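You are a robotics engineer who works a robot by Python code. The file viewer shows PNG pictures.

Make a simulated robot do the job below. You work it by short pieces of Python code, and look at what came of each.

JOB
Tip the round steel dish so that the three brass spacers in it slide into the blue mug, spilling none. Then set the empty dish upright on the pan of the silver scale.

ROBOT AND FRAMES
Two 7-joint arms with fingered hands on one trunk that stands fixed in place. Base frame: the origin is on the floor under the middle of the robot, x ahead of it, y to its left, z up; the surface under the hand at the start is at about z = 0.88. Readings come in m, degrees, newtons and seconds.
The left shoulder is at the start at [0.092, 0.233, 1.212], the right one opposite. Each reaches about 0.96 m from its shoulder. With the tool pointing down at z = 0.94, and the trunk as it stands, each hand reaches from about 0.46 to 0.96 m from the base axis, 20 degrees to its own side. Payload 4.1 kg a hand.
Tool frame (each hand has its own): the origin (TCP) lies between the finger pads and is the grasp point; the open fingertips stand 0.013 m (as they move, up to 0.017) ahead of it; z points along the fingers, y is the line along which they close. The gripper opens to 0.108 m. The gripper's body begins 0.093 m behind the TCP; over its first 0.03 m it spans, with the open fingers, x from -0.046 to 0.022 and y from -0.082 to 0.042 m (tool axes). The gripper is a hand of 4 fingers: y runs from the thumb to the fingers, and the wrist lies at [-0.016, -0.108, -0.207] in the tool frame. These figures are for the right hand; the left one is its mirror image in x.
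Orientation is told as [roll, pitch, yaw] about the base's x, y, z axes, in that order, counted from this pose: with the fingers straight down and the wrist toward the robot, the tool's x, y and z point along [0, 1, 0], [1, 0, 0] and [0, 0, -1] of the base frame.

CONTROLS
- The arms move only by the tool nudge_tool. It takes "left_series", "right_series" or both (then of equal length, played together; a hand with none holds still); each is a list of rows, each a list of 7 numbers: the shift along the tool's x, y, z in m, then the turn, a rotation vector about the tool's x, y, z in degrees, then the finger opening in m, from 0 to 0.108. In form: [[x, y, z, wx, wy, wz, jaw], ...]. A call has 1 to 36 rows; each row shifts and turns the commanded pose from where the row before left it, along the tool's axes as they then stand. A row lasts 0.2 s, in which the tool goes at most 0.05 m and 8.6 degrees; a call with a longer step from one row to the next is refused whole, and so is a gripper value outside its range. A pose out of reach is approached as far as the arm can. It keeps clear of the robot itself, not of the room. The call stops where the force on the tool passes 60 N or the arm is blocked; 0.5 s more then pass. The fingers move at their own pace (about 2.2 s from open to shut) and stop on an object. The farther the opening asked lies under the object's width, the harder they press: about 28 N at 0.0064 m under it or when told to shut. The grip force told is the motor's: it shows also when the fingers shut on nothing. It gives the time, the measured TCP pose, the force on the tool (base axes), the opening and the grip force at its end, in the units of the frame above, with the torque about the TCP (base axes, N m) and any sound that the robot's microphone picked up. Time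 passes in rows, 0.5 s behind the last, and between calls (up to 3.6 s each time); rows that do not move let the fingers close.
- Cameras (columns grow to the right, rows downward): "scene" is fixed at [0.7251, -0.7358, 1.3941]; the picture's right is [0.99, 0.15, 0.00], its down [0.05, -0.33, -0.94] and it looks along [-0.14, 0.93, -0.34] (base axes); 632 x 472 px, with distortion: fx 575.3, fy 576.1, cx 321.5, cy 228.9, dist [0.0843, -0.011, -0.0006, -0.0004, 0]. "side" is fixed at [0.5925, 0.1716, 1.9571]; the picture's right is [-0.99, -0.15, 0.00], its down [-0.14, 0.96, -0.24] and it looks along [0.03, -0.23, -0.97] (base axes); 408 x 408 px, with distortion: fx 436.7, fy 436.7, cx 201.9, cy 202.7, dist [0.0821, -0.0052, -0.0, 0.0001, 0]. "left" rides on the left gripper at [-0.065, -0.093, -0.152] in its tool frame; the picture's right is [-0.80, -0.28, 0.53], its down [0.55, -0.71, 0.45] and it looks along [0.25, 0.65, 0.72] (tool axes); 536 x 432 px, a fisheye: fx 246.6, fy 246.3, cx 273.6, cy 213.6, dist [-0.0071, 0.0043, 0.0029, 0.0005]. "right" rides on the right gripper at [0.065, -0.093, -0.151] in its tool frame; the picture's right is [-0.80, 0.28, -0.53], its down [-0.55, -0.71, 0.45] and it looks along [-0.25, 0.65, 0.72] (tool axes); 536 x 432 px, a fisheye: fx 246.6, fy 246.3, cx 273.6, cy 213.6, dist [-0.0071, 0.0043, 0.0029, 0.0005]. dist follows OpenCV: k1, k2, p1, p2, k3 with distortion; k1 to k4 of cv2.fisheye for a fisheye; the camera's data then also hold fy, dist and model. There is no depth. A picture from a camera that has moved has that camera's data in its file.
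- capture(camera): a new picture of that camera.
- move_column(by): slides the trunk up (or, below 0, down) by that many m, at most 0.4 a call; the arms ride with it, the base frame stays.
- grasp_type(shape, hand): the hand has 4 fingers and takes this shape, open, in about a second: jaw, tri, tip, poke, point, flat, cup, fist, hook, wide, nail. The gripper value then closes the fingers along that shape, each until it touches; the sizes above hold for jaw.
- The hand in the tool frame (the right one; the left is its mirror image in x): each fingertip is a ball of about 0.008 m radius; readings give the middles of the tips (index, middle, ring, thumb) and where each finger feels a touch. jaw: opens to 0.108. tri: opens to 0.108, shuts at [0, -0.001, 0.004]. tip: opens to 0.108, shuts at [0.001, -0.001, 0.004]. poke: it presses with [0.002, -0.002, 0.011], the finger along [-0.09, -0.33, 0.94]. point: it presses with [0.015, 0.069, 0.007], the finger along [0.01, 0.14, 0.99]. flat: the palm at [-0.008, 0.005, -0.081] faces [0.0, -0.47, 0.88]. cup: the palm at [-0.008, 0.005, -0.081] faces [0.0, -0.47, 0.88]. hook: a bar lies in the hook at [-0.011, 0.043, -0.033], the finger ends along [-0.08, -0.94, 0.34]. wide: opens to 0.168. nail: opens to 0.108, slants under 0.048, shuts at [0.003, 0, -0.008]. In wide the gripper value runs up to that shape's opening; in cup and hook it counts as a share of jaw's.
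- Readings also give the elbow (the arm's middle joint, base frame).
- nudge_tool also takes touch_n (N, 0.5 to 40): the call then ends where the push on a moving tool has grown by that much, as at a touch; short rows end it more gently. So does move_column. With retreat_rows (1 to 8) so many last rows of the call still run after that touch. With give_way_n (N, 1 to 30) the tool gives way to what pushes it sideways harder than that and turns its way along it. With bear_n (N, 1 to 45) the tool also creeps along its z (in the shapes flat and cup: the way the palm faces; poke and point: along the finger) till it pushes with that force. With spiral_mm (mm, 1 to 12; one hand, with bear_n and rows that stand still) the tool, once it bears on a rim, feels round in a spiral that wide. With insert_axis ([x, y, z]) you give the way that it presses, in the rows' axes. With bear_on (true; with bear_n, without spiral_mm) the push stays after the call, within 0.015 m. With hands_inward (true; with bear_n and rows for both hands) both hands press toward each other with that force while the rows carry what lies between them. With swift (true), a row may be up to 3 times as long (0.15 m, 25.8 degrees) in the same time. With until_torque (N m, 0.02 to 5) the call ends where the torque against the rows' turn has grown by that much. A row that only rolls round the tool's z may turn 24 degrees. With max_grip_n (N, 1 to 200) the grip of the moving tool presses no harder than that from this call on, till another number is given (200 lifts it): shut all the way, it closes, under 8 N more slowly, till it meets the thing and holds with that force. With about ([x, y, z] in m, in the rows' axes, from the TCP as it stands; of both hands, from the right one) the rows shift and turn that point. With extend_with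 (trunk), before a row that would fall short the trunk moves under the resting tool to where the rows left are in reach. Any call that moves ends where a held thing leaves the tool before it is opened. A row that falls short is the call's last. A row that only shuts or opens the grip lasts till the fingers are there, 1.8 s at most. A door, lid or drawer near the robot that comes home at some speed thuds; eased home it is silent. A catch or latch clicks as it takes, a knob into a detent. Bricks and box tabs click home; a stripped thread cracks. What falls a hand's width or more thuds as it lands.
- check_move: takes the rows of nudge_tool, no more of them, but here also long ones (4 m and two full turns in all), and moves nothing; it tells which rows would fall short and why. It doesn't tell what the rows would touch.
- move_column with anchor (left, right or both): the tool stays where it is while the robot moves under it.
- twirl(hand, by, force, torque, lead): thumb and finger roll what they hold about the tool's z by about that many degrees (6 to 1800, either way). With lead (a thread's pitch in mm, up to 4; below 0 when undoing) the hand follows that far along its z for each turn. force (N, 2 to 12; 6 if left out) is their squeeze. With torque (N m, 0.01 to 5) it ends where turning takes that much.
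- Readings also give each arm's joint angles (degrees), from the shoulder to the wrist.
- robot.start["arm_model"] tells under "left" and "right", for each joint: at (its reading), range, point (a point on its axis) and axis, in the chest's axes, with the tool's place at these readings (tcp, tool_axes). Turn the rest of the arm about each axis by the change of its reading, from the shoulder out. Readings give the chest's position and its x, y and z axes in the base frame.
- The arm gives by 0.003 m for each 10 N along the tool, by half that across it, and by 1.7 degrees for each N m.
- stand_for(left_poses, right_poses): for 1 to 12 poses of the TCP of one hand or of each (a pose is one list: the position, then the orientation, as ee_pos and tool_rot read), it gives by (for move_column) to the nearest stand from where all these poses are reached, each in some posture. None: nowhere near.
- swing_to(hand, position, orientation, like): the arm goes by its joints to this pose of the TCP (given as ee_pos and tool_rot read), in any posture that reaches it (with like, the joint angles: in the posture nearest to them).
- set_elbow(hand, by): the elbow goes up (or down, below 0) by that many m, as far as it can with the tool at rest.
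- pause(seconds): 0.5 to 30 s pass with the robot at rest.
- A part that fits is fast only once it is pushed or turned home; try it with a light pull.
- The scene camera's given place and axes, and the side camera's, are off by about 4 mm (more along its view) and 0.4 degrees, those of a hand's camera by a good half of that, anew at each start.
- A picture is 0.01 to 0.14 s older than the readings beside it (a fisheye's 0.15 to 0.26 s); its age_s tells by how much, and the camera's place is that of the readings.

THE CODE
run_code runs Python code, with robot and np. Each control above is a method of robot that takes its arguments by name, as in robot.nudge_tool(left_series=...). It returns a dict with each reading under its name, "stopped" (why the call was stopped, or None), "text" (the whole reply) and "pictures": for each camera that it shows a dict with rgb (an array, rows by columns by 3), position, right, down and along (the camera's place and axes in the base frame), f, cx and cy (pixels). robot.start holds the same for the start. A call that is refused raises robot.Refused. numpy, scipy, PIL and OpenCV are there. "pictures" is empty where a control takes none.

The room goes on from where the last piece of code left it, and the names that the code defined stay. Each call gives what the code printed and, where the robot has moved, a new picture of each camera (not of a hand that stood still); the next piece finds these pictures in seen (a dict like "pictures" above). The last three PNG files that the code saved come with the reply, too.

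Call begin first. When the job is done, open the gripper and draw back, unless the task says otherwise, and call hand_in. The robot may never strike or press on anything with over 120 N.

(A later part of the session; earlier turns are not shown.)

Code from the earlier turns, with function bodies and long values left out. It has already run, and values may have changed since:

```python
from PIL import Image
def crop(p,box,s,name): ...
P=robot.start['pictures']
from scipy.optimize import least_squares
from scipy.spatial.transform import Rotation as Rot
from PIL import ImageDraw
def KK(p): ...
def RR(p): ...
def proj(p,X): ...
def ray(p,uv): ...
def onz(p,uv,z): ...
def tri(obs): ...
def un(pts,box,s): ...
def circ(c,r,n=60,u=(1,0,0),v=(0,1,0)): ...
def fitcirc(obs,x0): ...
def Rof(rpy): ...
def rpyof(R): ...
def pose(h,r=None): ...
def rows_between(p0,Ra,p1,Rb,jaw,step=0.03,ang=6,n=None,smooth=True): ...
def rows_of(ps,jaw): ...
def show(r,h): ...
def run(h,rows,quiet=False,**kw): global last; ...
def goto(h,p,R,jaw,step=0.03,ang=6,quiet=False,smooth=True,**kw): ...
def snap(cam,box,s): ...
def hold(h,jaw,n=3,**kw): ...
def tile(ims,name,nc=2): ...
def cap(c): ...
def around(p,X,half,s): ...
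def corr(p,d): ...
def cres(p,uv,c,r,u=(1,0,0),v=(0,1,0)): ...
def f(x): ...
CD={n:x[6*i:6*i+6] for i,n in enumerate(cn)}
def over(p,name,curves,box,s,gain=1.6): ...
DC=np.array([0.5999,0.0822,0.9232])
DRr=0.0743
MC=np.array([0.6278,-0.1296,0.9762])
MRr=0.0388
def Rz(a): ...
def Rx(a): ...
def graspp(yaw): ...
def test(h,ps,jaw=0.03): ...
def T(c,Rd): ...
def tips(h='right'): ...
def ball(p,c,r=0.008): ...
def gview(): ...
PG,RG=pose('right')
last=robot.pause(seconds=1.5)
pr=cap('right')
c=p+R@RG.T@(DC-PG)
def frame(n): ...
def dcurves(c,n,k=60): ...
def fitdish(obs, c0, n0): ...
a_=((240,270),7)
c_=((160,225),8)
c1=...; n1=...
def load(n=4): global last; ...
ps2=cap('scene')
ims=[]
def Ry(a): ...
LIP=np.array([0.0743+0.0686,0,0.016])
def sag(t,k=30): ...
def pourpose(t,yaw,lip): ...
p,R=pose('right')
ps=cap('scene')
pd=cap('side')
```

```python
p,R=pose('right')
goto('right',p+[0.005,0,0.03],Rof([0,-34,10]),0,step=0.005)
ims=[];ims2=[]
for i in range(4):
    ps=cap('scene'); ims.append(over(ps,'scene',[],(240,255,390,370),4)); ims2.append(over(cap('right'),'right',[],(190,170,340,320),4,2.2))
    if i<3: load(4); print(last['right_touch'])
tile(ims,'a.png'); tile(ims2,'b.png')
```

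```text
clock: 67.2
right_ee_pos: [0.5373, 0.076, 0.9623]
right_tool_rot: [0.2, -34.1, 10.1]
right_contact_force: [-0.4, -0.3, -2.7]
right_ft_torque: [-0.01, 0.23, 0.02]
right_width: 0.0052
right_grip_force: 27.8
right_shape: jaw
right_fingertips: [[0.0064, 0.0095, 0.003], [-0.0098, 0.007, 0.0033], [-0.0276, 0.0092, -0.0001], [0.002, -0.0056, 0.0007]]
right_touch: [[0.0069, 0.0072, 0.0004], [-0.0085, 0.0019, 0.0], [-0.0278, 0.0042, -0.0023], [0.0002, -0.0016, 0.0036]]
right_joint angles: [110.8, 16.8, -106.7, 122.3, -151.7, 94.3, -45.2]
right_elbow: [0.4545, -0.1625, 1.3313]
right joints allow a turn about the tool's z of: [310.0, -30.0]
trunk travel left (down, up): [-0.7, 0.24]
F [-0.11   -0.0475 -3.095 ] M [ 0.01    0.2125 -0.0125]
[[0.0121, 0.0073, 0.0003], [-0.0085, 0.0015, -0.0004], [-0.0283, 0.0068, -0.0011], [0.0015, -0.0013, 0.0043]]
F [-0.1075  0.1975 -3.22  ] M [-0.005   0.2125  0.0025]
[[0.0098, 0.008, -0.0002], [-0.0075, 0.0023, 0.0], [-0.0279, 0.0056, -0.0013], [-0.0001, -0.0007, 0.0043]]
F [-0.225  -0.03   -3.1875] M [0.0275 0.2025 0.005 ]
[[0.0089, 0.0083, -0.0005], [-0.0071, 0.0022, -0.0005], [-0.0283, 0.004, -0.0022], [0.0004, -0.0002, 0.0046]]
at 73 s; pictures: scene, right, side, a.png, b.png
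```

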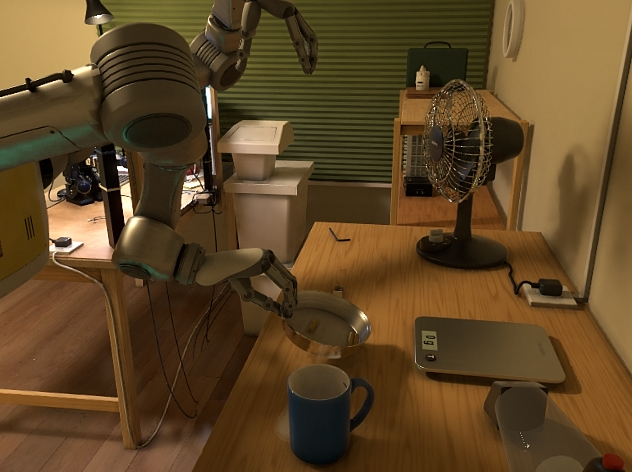

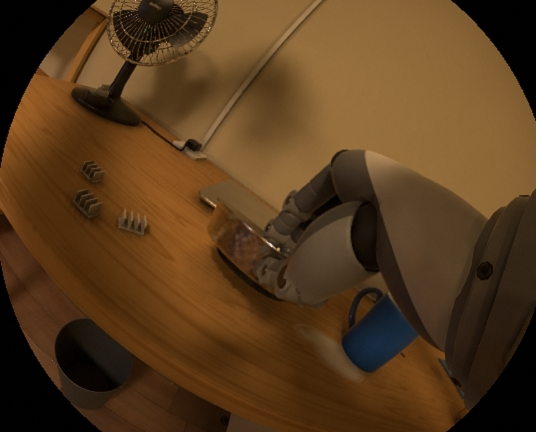

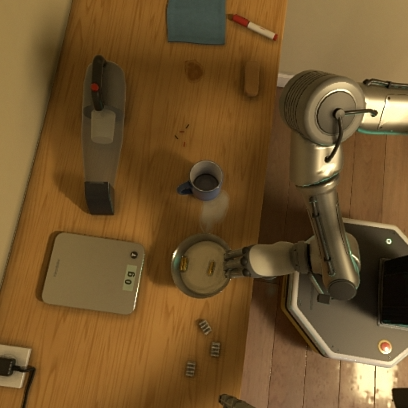

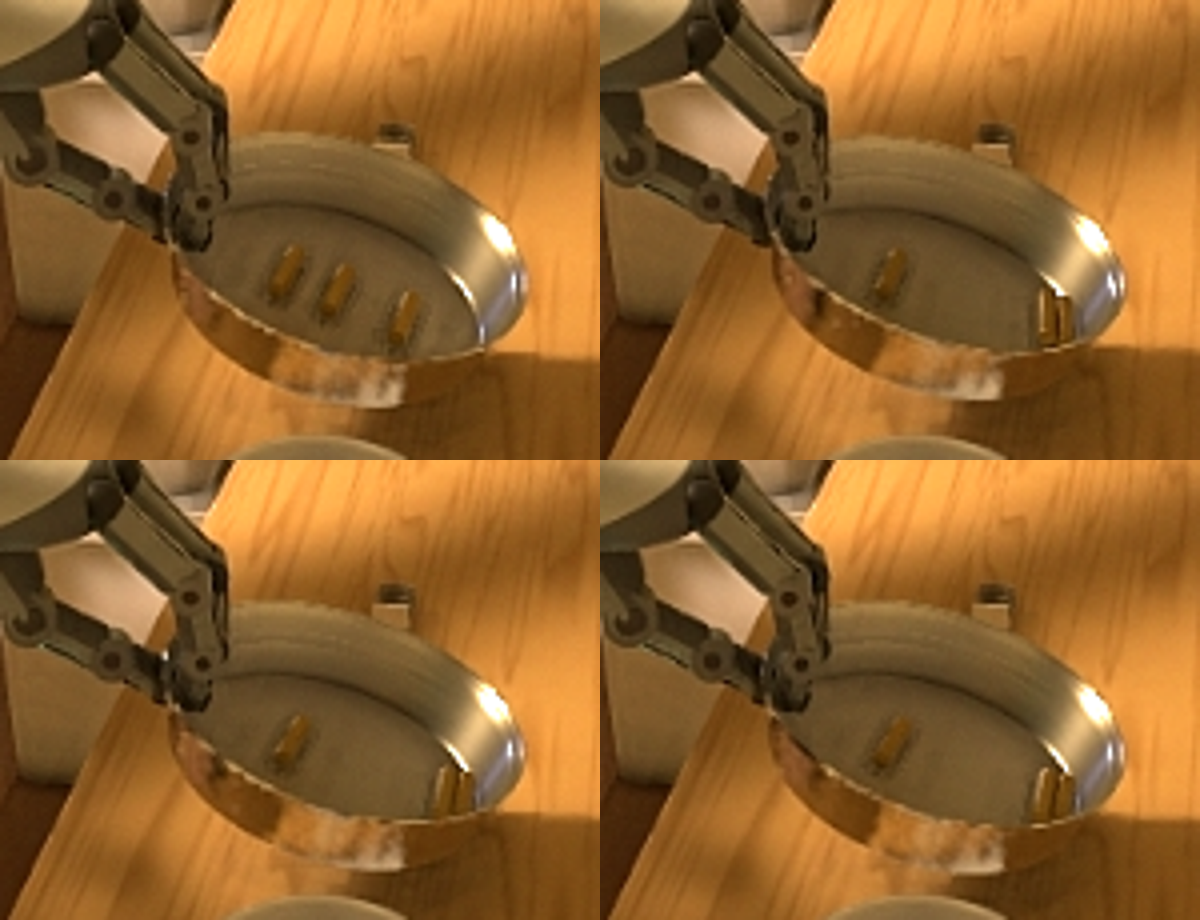

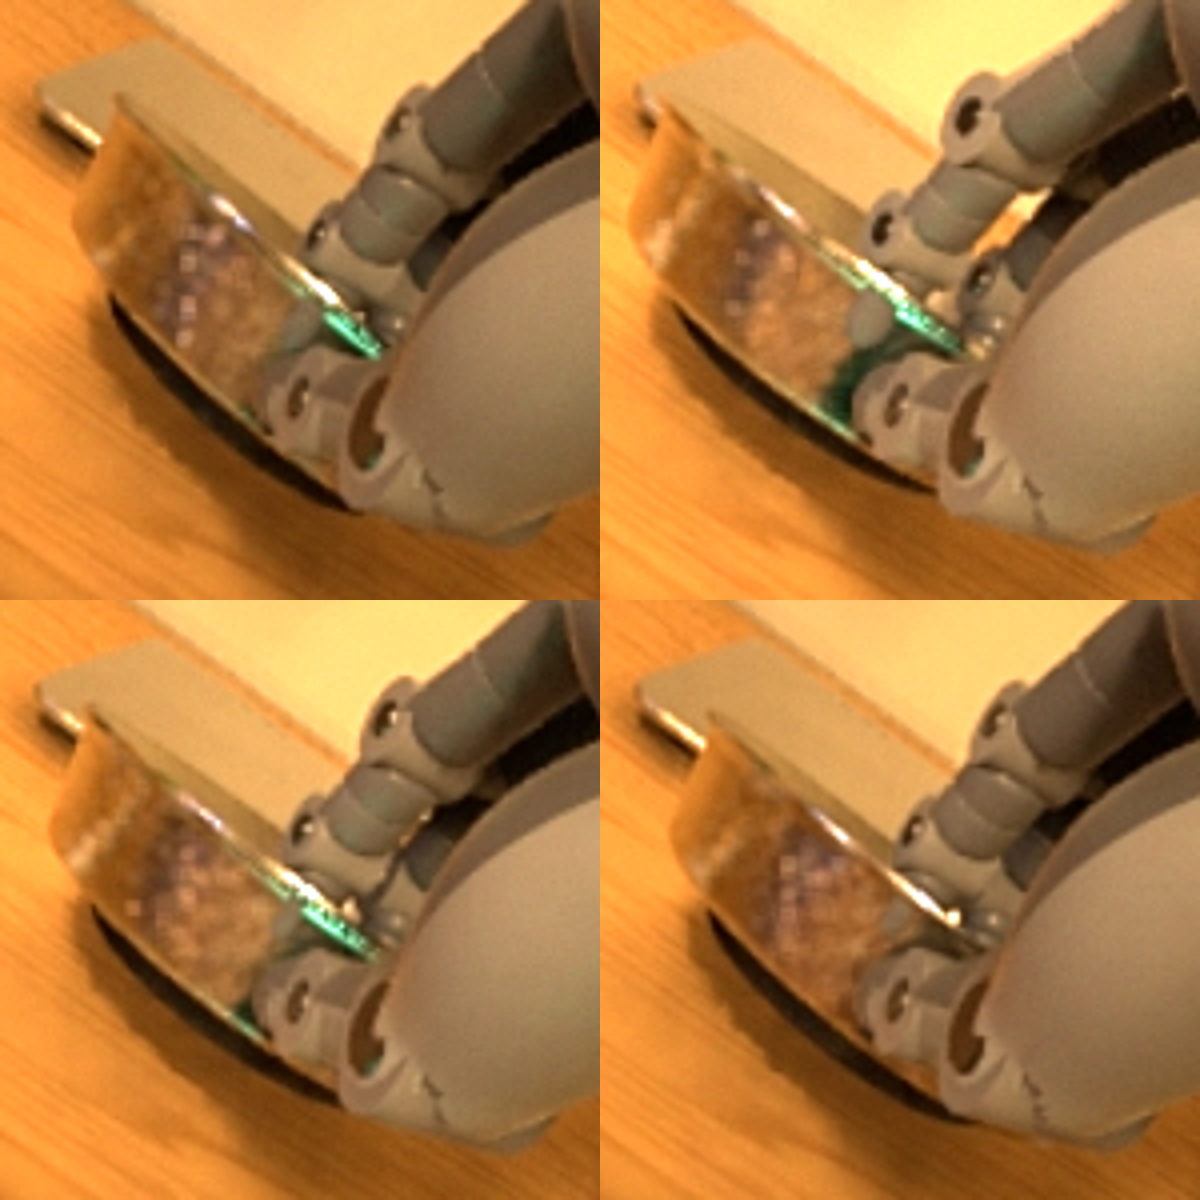

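```python
ims=[];ims2=[];ims3=[]
for i in range(6):
    for k in range(3):
        last=robot.pause(seconds=0.7); print(last['clock'],last['right_width'],last['right_fingertips'],last['right_ft_torque'])
    ims.append(over(cap('scene'),'scene',[],(250,265,390,370),3)); ims2.append(over(cap('right'),'right',[],(190,170,340,320),3,2.2)); ims3.append(over(cap('side'),'side',[],(160,225,260,310),4))
tile(ims,'a.png',3); tile(ims2,'b.png',3); tile(ims3,'c.png',3)
```

```text
74.0 0.0053 [[0.0069, 0.0111, 0.0046], [-0.0084, 0.0077, 0.002], [-0.0272, 0.0092, 0.0], [0.0021, -0.0054, 0.0009]] [0.01, 0.21, -0.01]
74.7 0.0053 [[0.0069, 0.0111, 0.0046], [-0.0084, 0.0077, 0.002], [-0.0272, 0.0092, 0.0], [0.0021, -0.0054, 0.0009]] [0.03, 0.2, -0.02]
75.4 0.0053 [[0.0069, 0.0111, 0.0046], [-0.0084, 0.0077, 0.002], [-0.0272, 0.0092, 0.0], [0.0021, -0.0054, 0.0009]] [0.02, 0.21, 0.02]
76.1 0.0053 [[0.0069, 0.0111, 0.0046], [-0.0084, 0.0077, 0.002], [-0.0272, 0.0092, 0.0], [0.0021, -0.0054, 0.0009]] [0.01, 0.21, 0.0]
76.8 0.005 [[0.0069, 0.0111, 0.0046], [-0.0098, 0.0061, 0.0023], [-0.028, 0.0087, 0.0001], [0.0021, -0.0054, 0.0009]] [0.0, 0.2, 0.03]
77.5 0.0052 [[0.0069, 0.0111, 0.0046], [-0.0098, 0.0061, 0.0023], [-0.028, 0.0087, 0.0001], [0.0021, -0.0054, 0.0009]] [0.0, 0.22, 0.03]
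78.2 0.0048 [[0.0069, 0.0111, 0.0046], [-0.0098, 0.0061, 0.0023], [-0.028, 0.0087, 0.0001], [0.0021, -0.0054, 0.0009]] [0.05, 0.23, -0.03]
78.9 0.0049 [[0.0069, 0.0111, 0.0046], [-0.0085, 0.0065, 0.0031], [-0.028, 0.0087, 0.0001], [0.0021, -0.0054, 0.0009]] [0.02, 0.22, 0.03]
79.6 0.0053 [[0.0057, 0.0105, 0.0037], [-0.0085, 0.0065, 0.0031], [-0.028, 0.0087, 0.0001], [0.0021, -0.0054, 0.0009]] [0.04, 0.23, 0.0]
80.3 0.0054 [[0.0057, 0.0105, 0.0037], [-0.0098, 0.0056, 0.0033], [-0.028, 0.0087, 0.0001], [0.0021, -0.0054, 0.0009]] [0.0, 0.23, 0.04]
81.0 0.0044 [[0.0061, 0.0104, 0.0038], [-0.0098, 0.0056, 0.0033], [-0.028, 0.0087, 0.0001], [0.0021, -0.0054, 0.0009]] [-0.01, 0.23, -0.03]
81.7 0.0054 [[0.0061, 0.0104, 0.0038], [-0.0098, 0.0056, 0.0033], [-0.028, 0.0087, 0.0001], [0.0021, -0.0054, 0.0009]] [0.02, 0.17, 0.03]
82.4 0.0054 [[0.0061, 0.0104, 0.0038], [-0.0098, 0.0056, 0.0033], [-0.028, 0.0087, 0.0001], [0.0021, -0.0054, 0.0009]] [0.01, 0.18, -0.01]
83.1 0.0053 [[0.0061, 0.0104, 0.0038], [-0.0098, 0.0056, 0.0033], [-0.028, 0.0087, 0.0001], [0.0021, -0.0054, 0.0009]] [0.04, 0.22, 0.0]
83.8 0.0046 [[0.0061, 0.0104, 0.0038], [-0.0104, 0.0065, 0.003], [-0.028, 0.0087, 0.0001], [0.0017, -0.0054, 0.0017]] [0.05, 0.2, -0.02]
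84.5 0.0049 [[0.0061, 0.0104, 0.0038], [-0.0104, 0.0065, 0.003], [-0.028, 0.0087, 0.0001], [0.0019, -0.0049, 0.0006]] [0.02, 0.2, 0.02]
85.2 0.0049 [[0.0061, 0.0104, 0.0038], [-0.0096, 0.0067, 0.0028], [-0.028, 0.0087, 0.0001], [0.0019, -0.0049, 0.0006]] [0.0, 0.22, -0.03]
85.9 0.0049 [[0.0061, 0.0104, 0.0038], [-0.0096, 0.0067, 0.0028], [-0.028, 0.0087, 0.0001], [0.0019, -0.0049, 0.0006]] [-0.03, 0.26, -0.03]
at 86 s; pictures: scene, side, a.png, b.png, c.png
```

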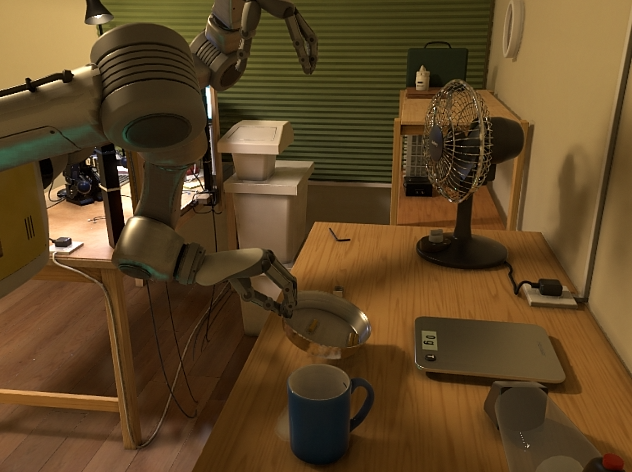

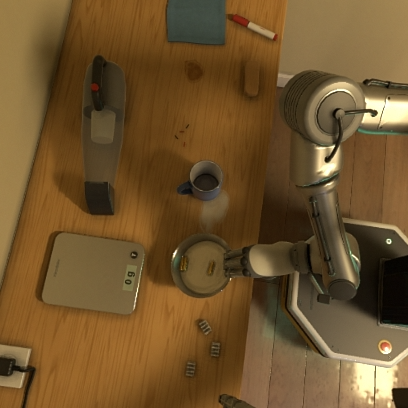

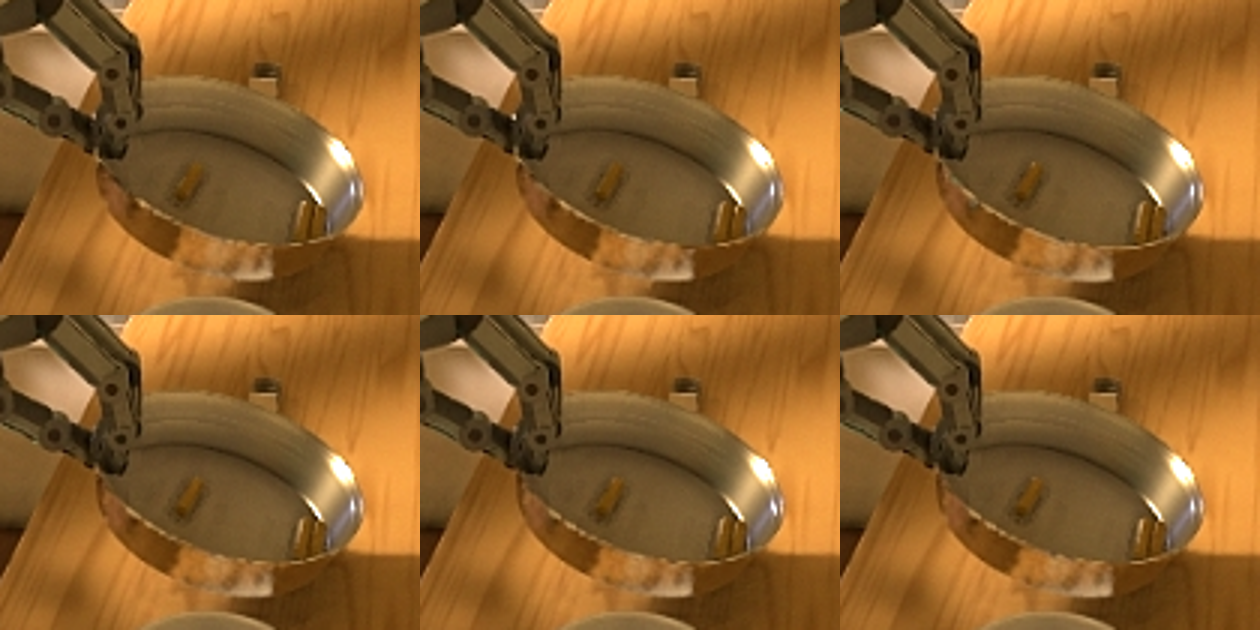

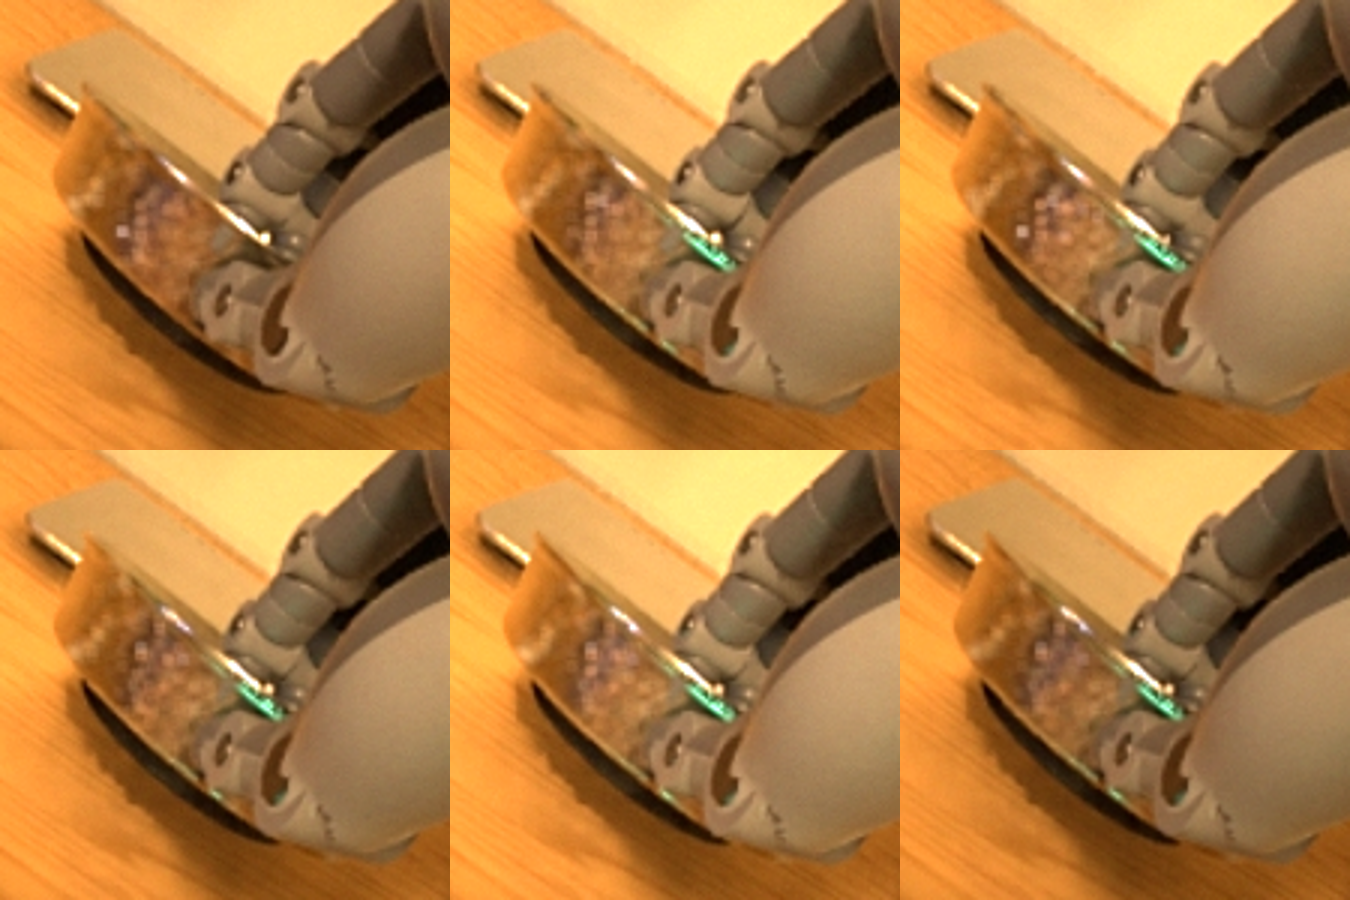

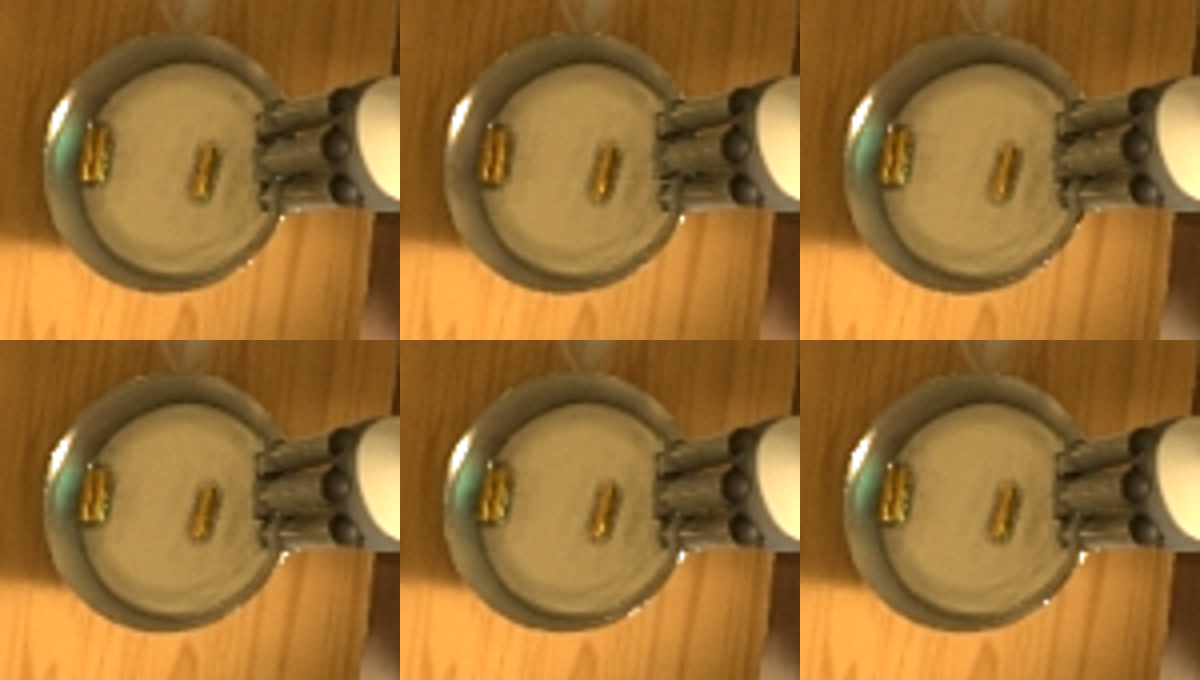

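```python
ps=cap('scene'); pd=cap('side')
over(ps,'scene',[],(250,270,390,375),8).save('a.png')
over(pd,'side',[],(160,225,260,310),9).save('c.png')
sc=corr(P['scene'],CD['scene'])
for z in (0.72,0.8): print(onz(sc,[(125,262),(215,205)],z))
print(onz(sc,[(135,447)],0))
```

```text
[[-0.097   0.7608  0.72  ]
 [-0.02    1.3576  0.72  ]]
[[0.0007 0.5828 0.8   ]
 [0.0685 1.1085 0.8   ]]
[[-0.1664  0.8152  0.    ]]
at 86 s; pictures: a.png, c.png
```

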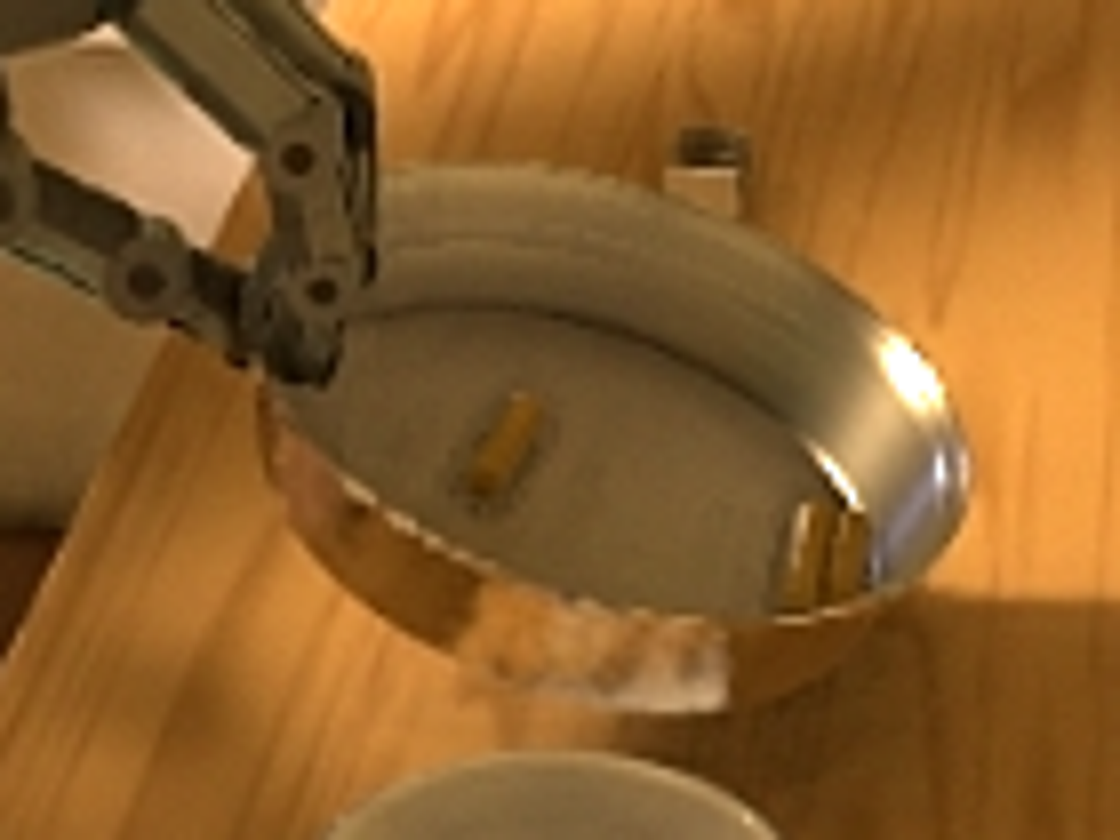

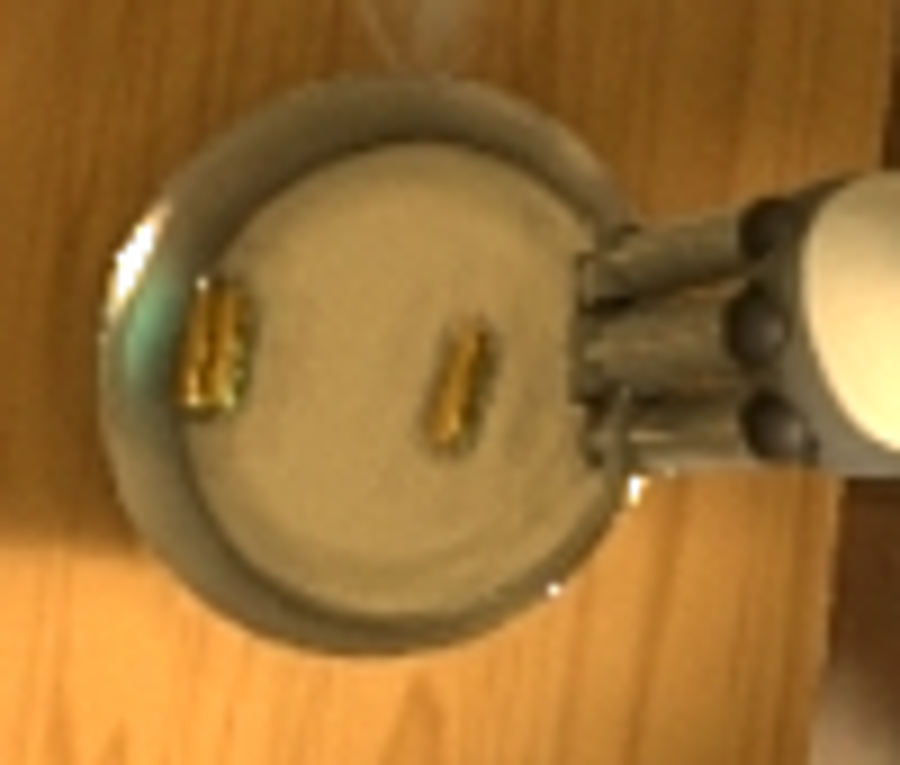

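```python
a_=((250,270),8); c_=((160,225),9)
c1,n1=fitdish([(ps,'scene',un([(480,165),(650,192),(800,275),(900,350),(972,470),(900,590),(780,622),(600,608),(400,522),(300,440)],*a_),un([(460,306),(620,330),(750,400),(840,480)],*a_)),
(pd,'side',un([(410,75),(99,360),(365,660),(556,594),(170,200),(150,545),(560,140)],*c_),un([(430,141),(185,440),(400,620),(260,210)],*c_))],[.61,.075,.96],[0.25,0,1])
p,R=pose('right'); CT=R.T@(c1-p); NT=R.T@n1
print('tool',CT,NT,'sag',np.degrees(np.arctan2(NT[1],-NT[2]))+20,'depth',CT@NT,'radial',np.linalg.norm(CT-(CT@NT)*NT))
print('at grasp',RG.T@(DC-PG),RG.T@[0,0,1])
pl,Rl=pose('left')
goto('left',pl+[0.0,0.13,0.02],Rl,0.108)
```

```text
fit [0.6071 0.0731 0.9549] [ 0.2803 -0.057   0.9582] tilt 16.61915414809144 res [-0.   0.2 -1.4 -0.6  0.8  0.1 -0.2  0.  -0.   0.2  0.1  0.5 -0.1  0.6 -0.2  0.2 -0.1  0.1 -0.9 -0.1 -1.2  0.3 -0.3 -0.8 -0. ]
tool [-0.0152  0.0524  0.0443] [-0.1014  0.7576 -0.6448] sag 69.59764407464618 depth 0.012685790752372784 radial 0.06907672494454373
at grasp [-0.007   0.0692  0.0084] [-0.0016  0.3437 -0.9391]
clock: 88.6
left_ee_pos: [0.4828, 0.4184, 1.3447]
left_tool_rot: [-0.1, 0.1, 0.0]
left_contact_force: [-0.6, 0.4, 1.1]
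left_ft_torque: [0.02, 0.0, -0.02]
left_width: 0.1077
left_grip_force: 0.0
left_shape: jaw
left_fingertips: [[-0.0085, 0.0606, 0.0041], [0.0092, 0.0617, 0.0041], [0.0281, 0.0621, 0.0], [0.0067, -0.0609, 0.0015]]
left_joint angles: [78.8, 96.5, -28.1, 94.0, -83.8, 100.7, -157.4]
left_elbow: [0.1789, 0.5882, 1.327]
left joints allow a turn about the tool's z of: [10.0, -110.0]
trunk travel left (down, up): [-0.7, 0.24]
at 89 s; pictures: scene, left, side
```

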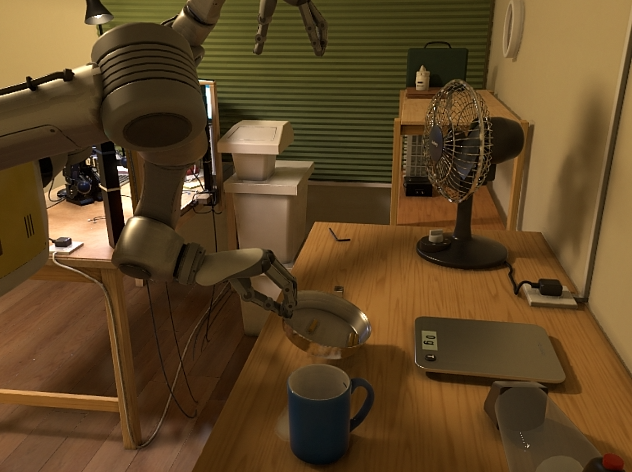

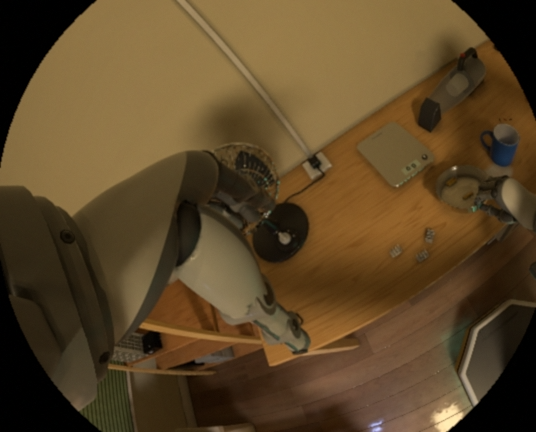

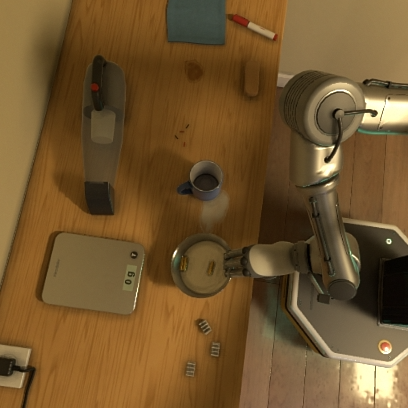

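```python
YAW=-62
p,R=pose('right')
w1=(np.array([0.555,0.06,1.09]),Rof([0,-26,0])); w2=(np.array([0.575,0.03,1.12]),Rof([0,-14,YAW]))
ps_=[w1,w2]+[pourpose(t,YAW,MC+[0,0,0.012+max(0,0.045*(1-t/70))]) for t in (40,55,70,85,100,112)]
print(test('right',ps_,0))
goto('right',*w1,0,step=0.012,ang=2.5)
over(cap('scene'),'scene',[],(240,200,400,360),5).save('a.png')
```

```text
every row is in reach
right fingertips at the last pose, as now bent (base frame): [[0.647, -0.154, 1.118], [0.634, -0.163, 1.123], [0.619, -0.174, 1.119], [0.647, -0.163, 1.132]]
clock: 92.5
right_ee_pos: [0.5538, 0.0619, 1.0912]
right_tool_rot: [-0.2, -26.0, 0.3]
right_contact_force: [-0.4, 0.6, -2.6]
right_ft_torque: [0.01, 0.19, -0.01]
right_width: 0.0049
right_grip_force: 27.8
right_shape: jaw
right_fingertips: [[0.0061, 0.0104, 0.0038], [-0.0106, 0.0068, 0.0027], [-0.028, 0.0087, 0.0001], [0.0019, -0.0049, 0.0006]]
right_touch: [[0.008, 0.0079, 0.0], [-0.0098, 0.0012, -0.0001], [-0.0279, 0.0054, -0.0028], [-0.0002, -0.0009, 0.0043]]
right_joint angles: [121.5, 29.7, -95.7, 116.8, -126.3, 85.9, -59.9]
right_elbow: [0.418, -0.2209, 1.4277]
right joints allow a turn about the tool's z of: [270.0, -140.0]
trunk travel left (down, up): [-0.7, 0.24]
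at 93 s; pictures: scene, right, side, a.png
```

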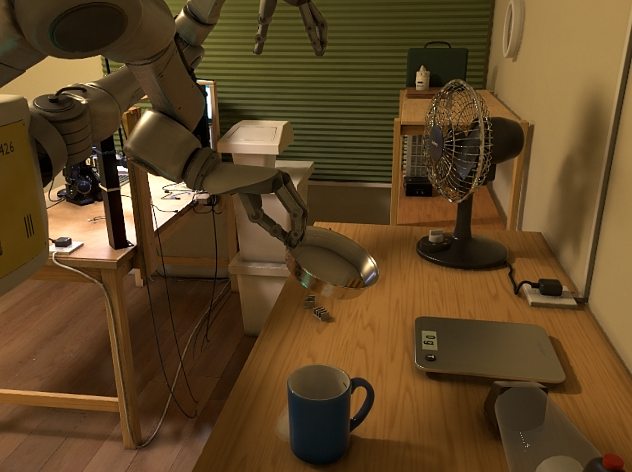

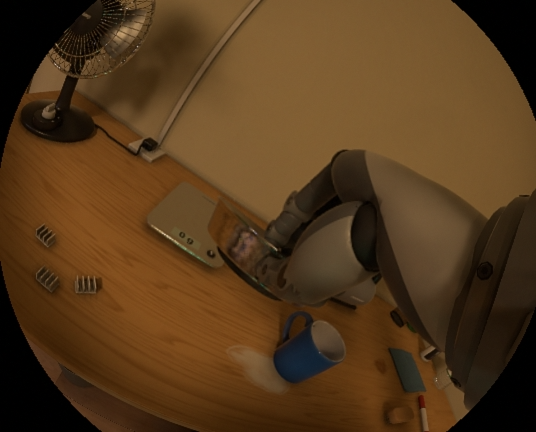

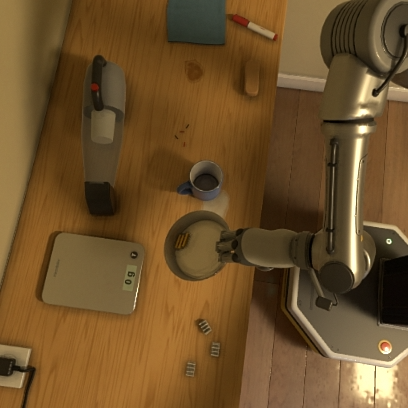

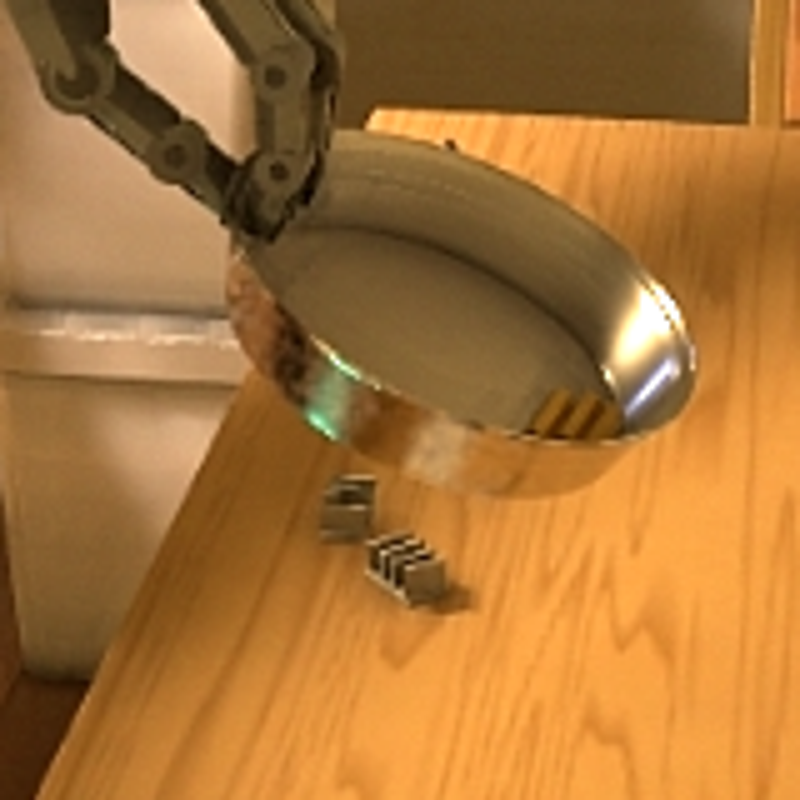

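```python
goto('right',*w2,0,step=0.012,ang=3.5)
def pred():
    p,R=pose('right'); return p+R@CT,R@NT
def look(half=70,s=7,model=None):
    global ps,pd,pl,pr,bs,bd,bl
    c,n=model or pred()
    ps=cap('scene'); pd=cap('side'); pl=cap('left'); pr=cap('right')
    cv=[(k,'red') for k in dcurves(c,n,40)]+[(circ(MC,MRr,30),'lime')]
    def bx(p,X,h): u=np.round(proj(p,X)[0]).astype(int); return (int(u[0]-h),int(u[1]-h),int(u[0]+h),int(u[1]+h))
    m=(2*c+MC)/3
    bs=bx(ps,m,90); bd=bx(pd,m,60); bl=bx(pl,m,50)
    over(ps,'scene',cv,bs,6).save('a.png')
    tile([over(pd,'side',cv,bd,5),over(pl,'left',cv,bl,6,2)],'b.png')
    over(pr,'right',cv,(170,150,400,400),4,2).save('c.png')
    print(bs,bd,bl)
look()
```

```text
clock: 98.6
right_ee_pos: [0.5757, 0.0278, 1.1202]
right_tool_rot: [-0.1, -13.7, -62.0]
right_contact_force: [0.2, -0.4, -3.8]
right_ft_torque: [0.17, 0.08, -0.02]
right_width: 0.0045
right_grip_force: 28.4
right_shape: jaw
right_fingertips: [[0.0114, 0.0093, 0.0045], [-0.0106, 0.0068, 0.0027], [-0.0283, 0.0108, 0.0009], [0.0019, -0.0049, 0.0006]]
right_touch: [[0.0115, 0.0071, 0.0017], [-0.0091, 0.0028, -0.0005], [-0.0285, 0.0076, -0.0009], [0.0007, -0.0004, 0.0037]]
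right_joint angles: [129.3, 17.0, -110.1, 77.4, -78.6, 100.8, -47.8]
right_elbow: [0.3891, -0.1312, 1.4436]
right joints allow a turn about the tool's z of: [240.0, -120.0]
trunk travel left (down, up): [-0.7, 0.24]
(214, 211, 394, 391) (153, 136, 273, 256) (454, 82, 554, 182)
at 99 s; pictures: scene, right, side, a.png, b.png, c.png
```

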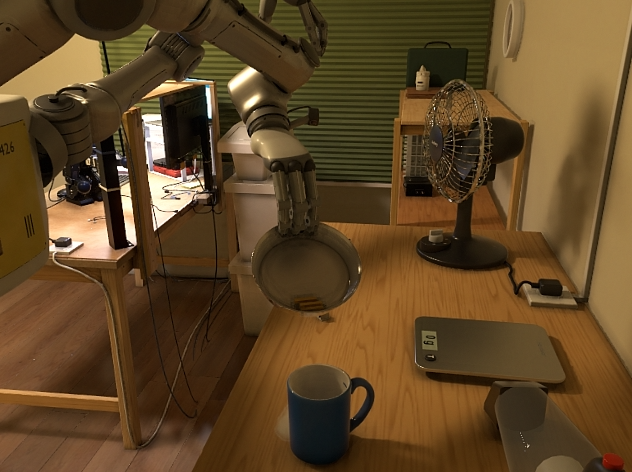

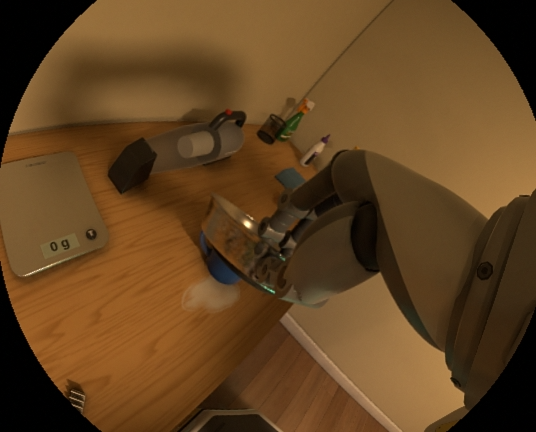

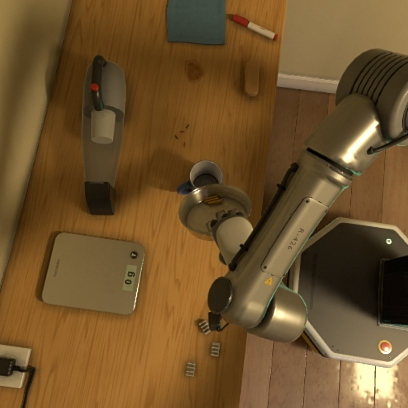

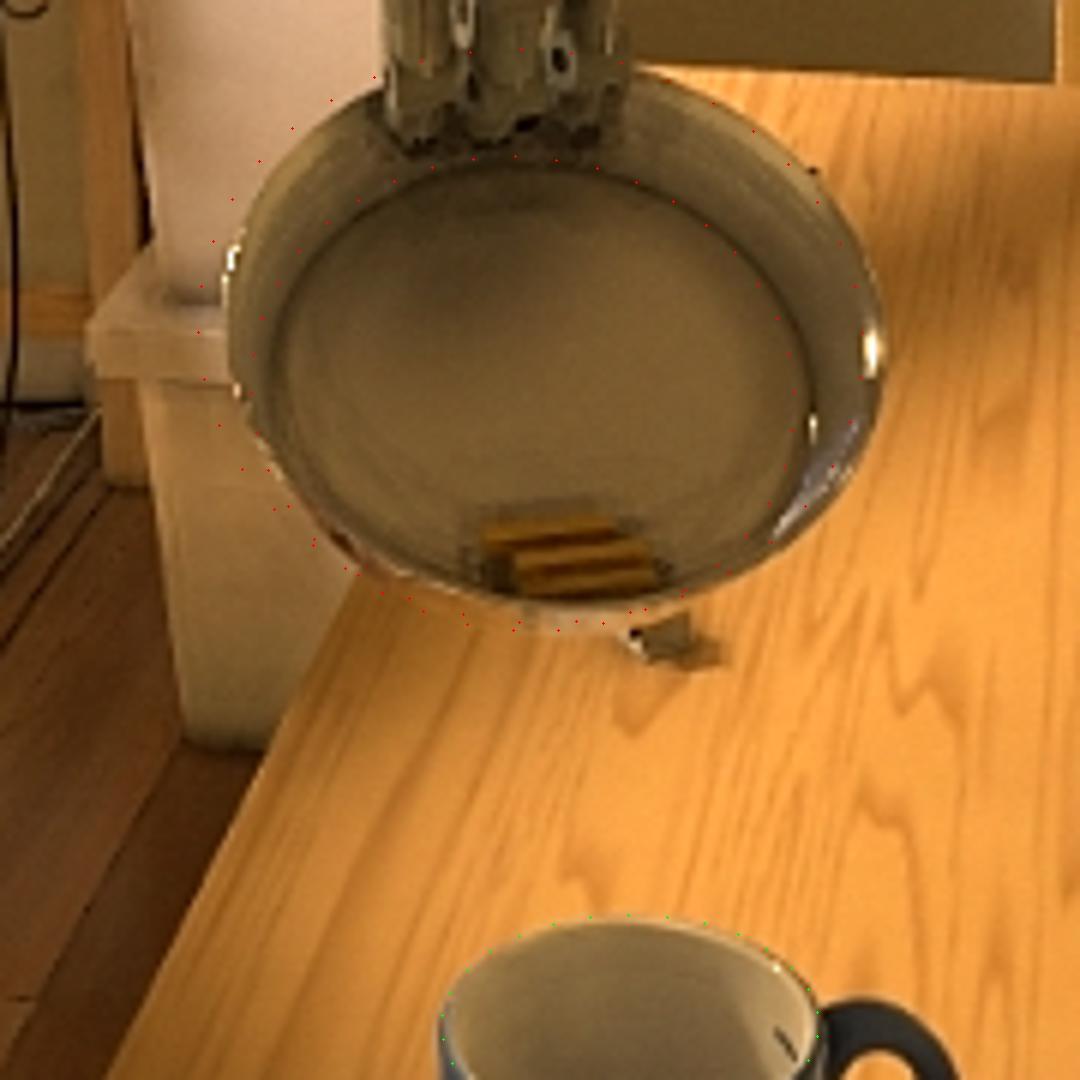

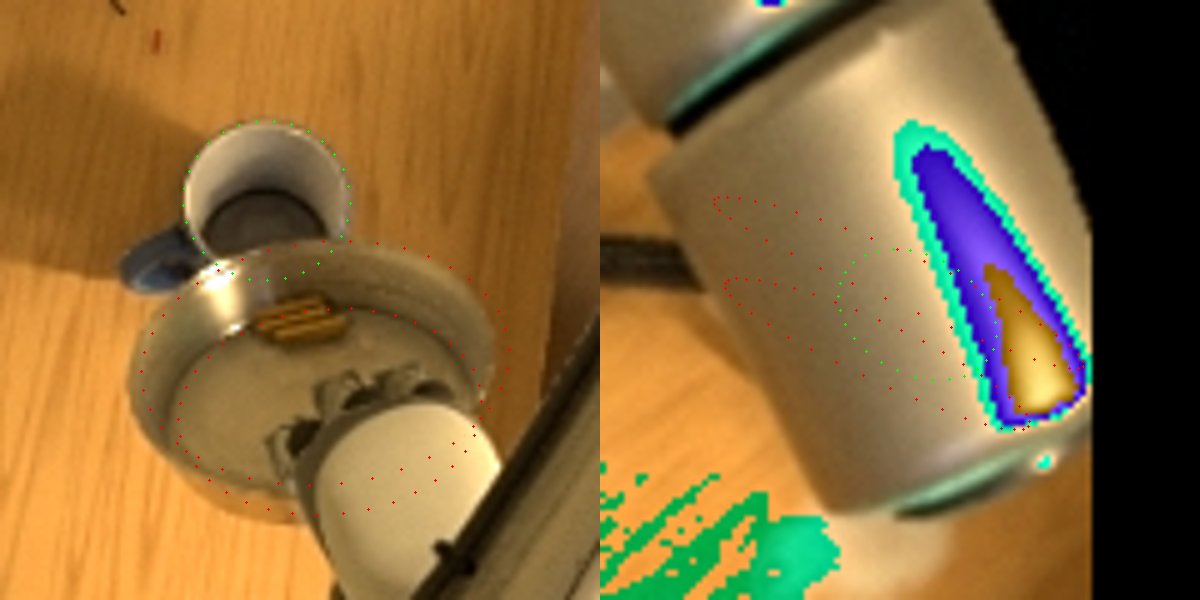

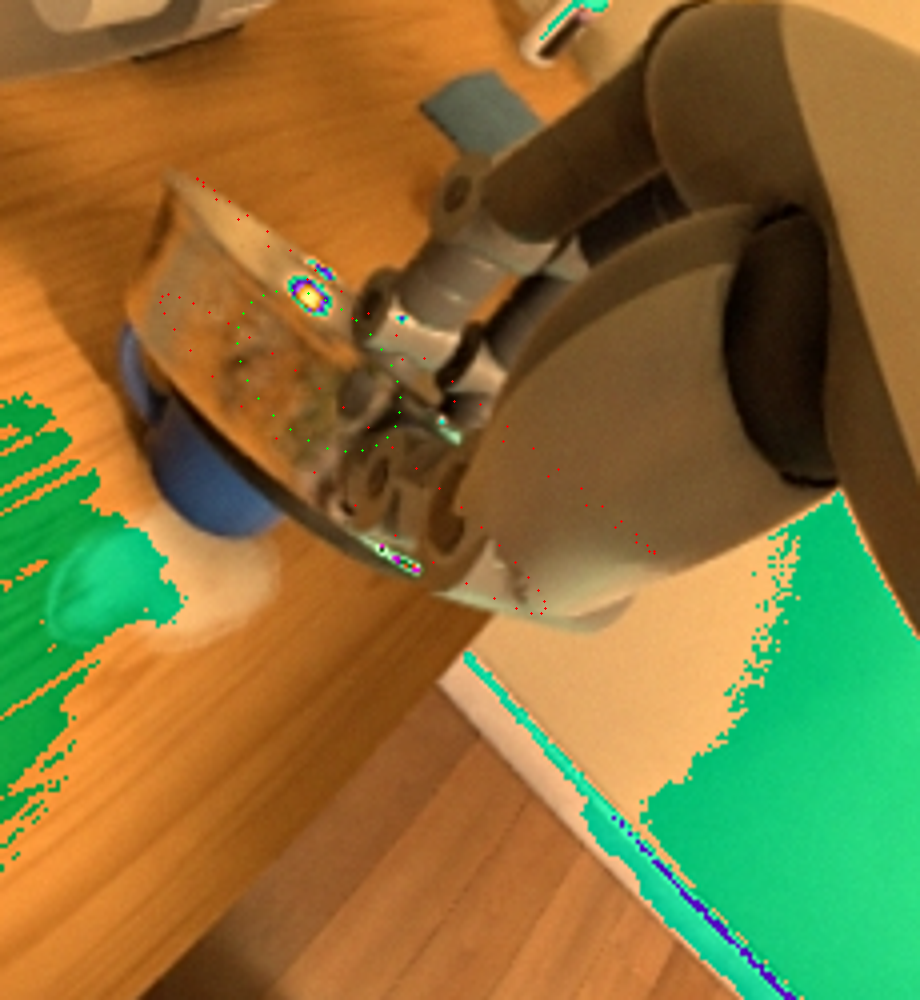

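```python
def over(p,name,curves,box,s,gain=1.6):
    im=Image.fromarray(np.clip(p['rgb'].astype(float)*gain,0,255).astype('uint8')).crop(box); im=im.resize((im.width*s,im.height*s),Image.BICUBIC); d=ImageDraw.Draw(im)
    q=corr(p,CD[name])
    for c,col in curves:
        for u in (proj(q,c)-np.array(box[:2])+0.5)*s-0.5: d.ellipse([u[0]-1.5,u[1]-1.5,u[0]+1.5,u[1]+1.5],fill=col)
    return im
def lipof(c,n):
    d=np.array([0,0,-1.])+n[2]*n; d/=np.linalg.norm(d); return c+DRr*d
def clear(c,n):
    u,v,n=frame(n); pts=np.vstack([circ(c-h*n,r,120,u,v) for h,r in [(0,DRr),(.01,.071),(.02,.0675),(.029,.064),(.042,.056)]])
    m=circ(MC,MRr-0.002,120); return np.linalg.norm(pts[:,None]-m[None],axis=2).min(), pts[:,2].min()
def report(c,n):
    global CT,NT
    p,R=pose('right'); CT=R.T@(c-p); NT=R.T@n; l=lipof(c,n); hd=np.degrees(np.arctan2(n[1],n[0]))
    print('tool',CT,NT,'sag %.1f depth %.4f radial %.4f heading %.1f'%(np.degrees(np.arctan2(NT[1],-NT[2]))-20,CT@NT,np.linalg.norm(CT-(CT@NT)*NT),hd))
    print('lip - mug (along, left, up)',Rz(-hd)@(l-MC),'clear',clear(c,n))
def refit(sr,sf,dr=(),df=()):
    obs=[(ps,'scene',un(sr,bs,6) if len(sr) else [],un(sf,bs,6) if len(sf) else []),(pd,'side',un(dr,bd,5) if len(dr) else [],un(df,bd,5) if len(df) else [])]
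    c,n=fitdish(obs,*pred()); report(c,n); return c,n
refit([(222,310),(886,360),(300,145),(815,170),(700,90),(580,609),(400,573),(290,480),(780,545)],[(520,166),(272,370),(815,400),(360,205),(720,228)],[(128,375),(320,238),(495,355),(200,275),(440,275),(200,480)],[(168,410),(370,310),(205,350)])
def plan(phi,yaw,along,up,dsag=0,left=0):
    # hand pose that puts the lip at (along,left,up) from the mug's centre, if the sag changes by dsag
    R=Rof([0,phi,yaw]); Q=Rot.from_rotvec([np.radians(dsag),0,0]).as_matrix()
    ct,nt=Q@CT,Q@NT; n=R@nt; hd=np.degrees(np.arctan2(n[1],n[0]))
    p=MC+Rz(hd)@[along,left,up]-lipof(R@ct,n)
    print('plan p',p,'tilt %.1f heading %.1f'%(np.degrees(np.arccos(n[2])),hd),'clear',clear(p+R@ct,n),'if rigid',clear(p+R@CT,R@NT))
    return p,R
tp=plan(3,YAW,-0.012,0.045,dsag=-3)
```

```text
fit [ 0.5961 -0.0303  1.0899] [ 0.1946 -0.519   0.8323] tilt 33.663949563345106 res [ 0.5  0.1 -0.2  0.4  0.   0.   0.8 -0.3 -0.1 -0.3  0.4 -0.   1.7 -0.1  0.2  0.4 -0.2 -0.  -1.2  0.3  0.1  0.   0.1]
tool [-0.0092  0.0519  0.0439] [-0.073   0.7311 -0.6783] sag 27.1 depth 0.0089 radial 0.0681 heading -69.4
lip - mug (along, left, up) [-0.0423  0.0052  0.0725] clear (np.float64(0.06194930528954311), np.float64(1.0238548235923424))
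plan p [ 0.5878 -0.0217  1.1197] tilt 47.3 heading -67.7 clear (np.float64(0.03309993428100335), np.float64(1.006159561332428)) if rigid (np.float64(0.030644324735323466), np.float64(1.003222173132748))
at 99 s; pictures: none, as the robot has not moved
```

```python
a_=((240,200),5)
c2,n2=fitdish([(ps,'scene',un([(340,130),(470,150),(600,220),(660,290),(697,370),(640,432),(560,440),(450,420),(340,360),(260,290)],*a_),un([(320,228),(420,240),(520,290),(600,370)],*a_))],[.62,.05,1.07],[0.4,-.1,1])
p_,R_=np.array([0.5538,0.0619,1.0912]),Rof([-0.2,-26,0.3]); print(R_.T@(c2-p_),R_.T@n2,(c2-p_)@n2)
c,n=pred()
over(pr,'right',[(k,'red') for k in dcurves(c,n,80)]+[(ball(pr,t),'lime') for t in tips()],(190,180,330,320),8,1.8).save('a.png')
over(ps,'scene',[(k,'red') for k in dcurves(c,n,80)]+[(ball(ps,t),'lime') for t in tips()],(260,200,350,260),12,2.2).save('b.png')
p,R=pose('right')
for yaw in (-62,-45):
  print(test('right',[(np.array([0.585,0.11,1.0]),Rof([0,-20,yaw])),(np.array([0.585,0.115,0.91]),Rof([0,-20,yaw]))],0))
```

```text
fit [0.621  0.0397 1.0753] [ 0.3823 -0.1006  0.9185] tilt 23.287383046067994 res [-0.1  1.2  1.2 -0.6  0.4 -0.3 -0.2  0.7 -0.1 -0.1 -0.6  0.1 -0.2 -0.6]
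[-0.0224  0.0534  0.0438] [-0.1049  0.7458 -0.6578] 0.013360903395445323
every row is in reach
right fingertips at the last pose, as now bent (base frame): [[0.6, 0.111, 0.909], [0.58, 0.104, 0.909], [0.565, 0.093, 0.912], [0.585, 0.12, 0.907]]
every row is in reach
right fingertips at the last pose, as now bent (base frame): [[0.601, 0.116, 0.909], [0.583, 0.103, 0.909], [0.573, 0.088, 0.912], [0.584, 0.12, 0.907]]
at 99 s; pictures: scene, side, a.png, b.png
```

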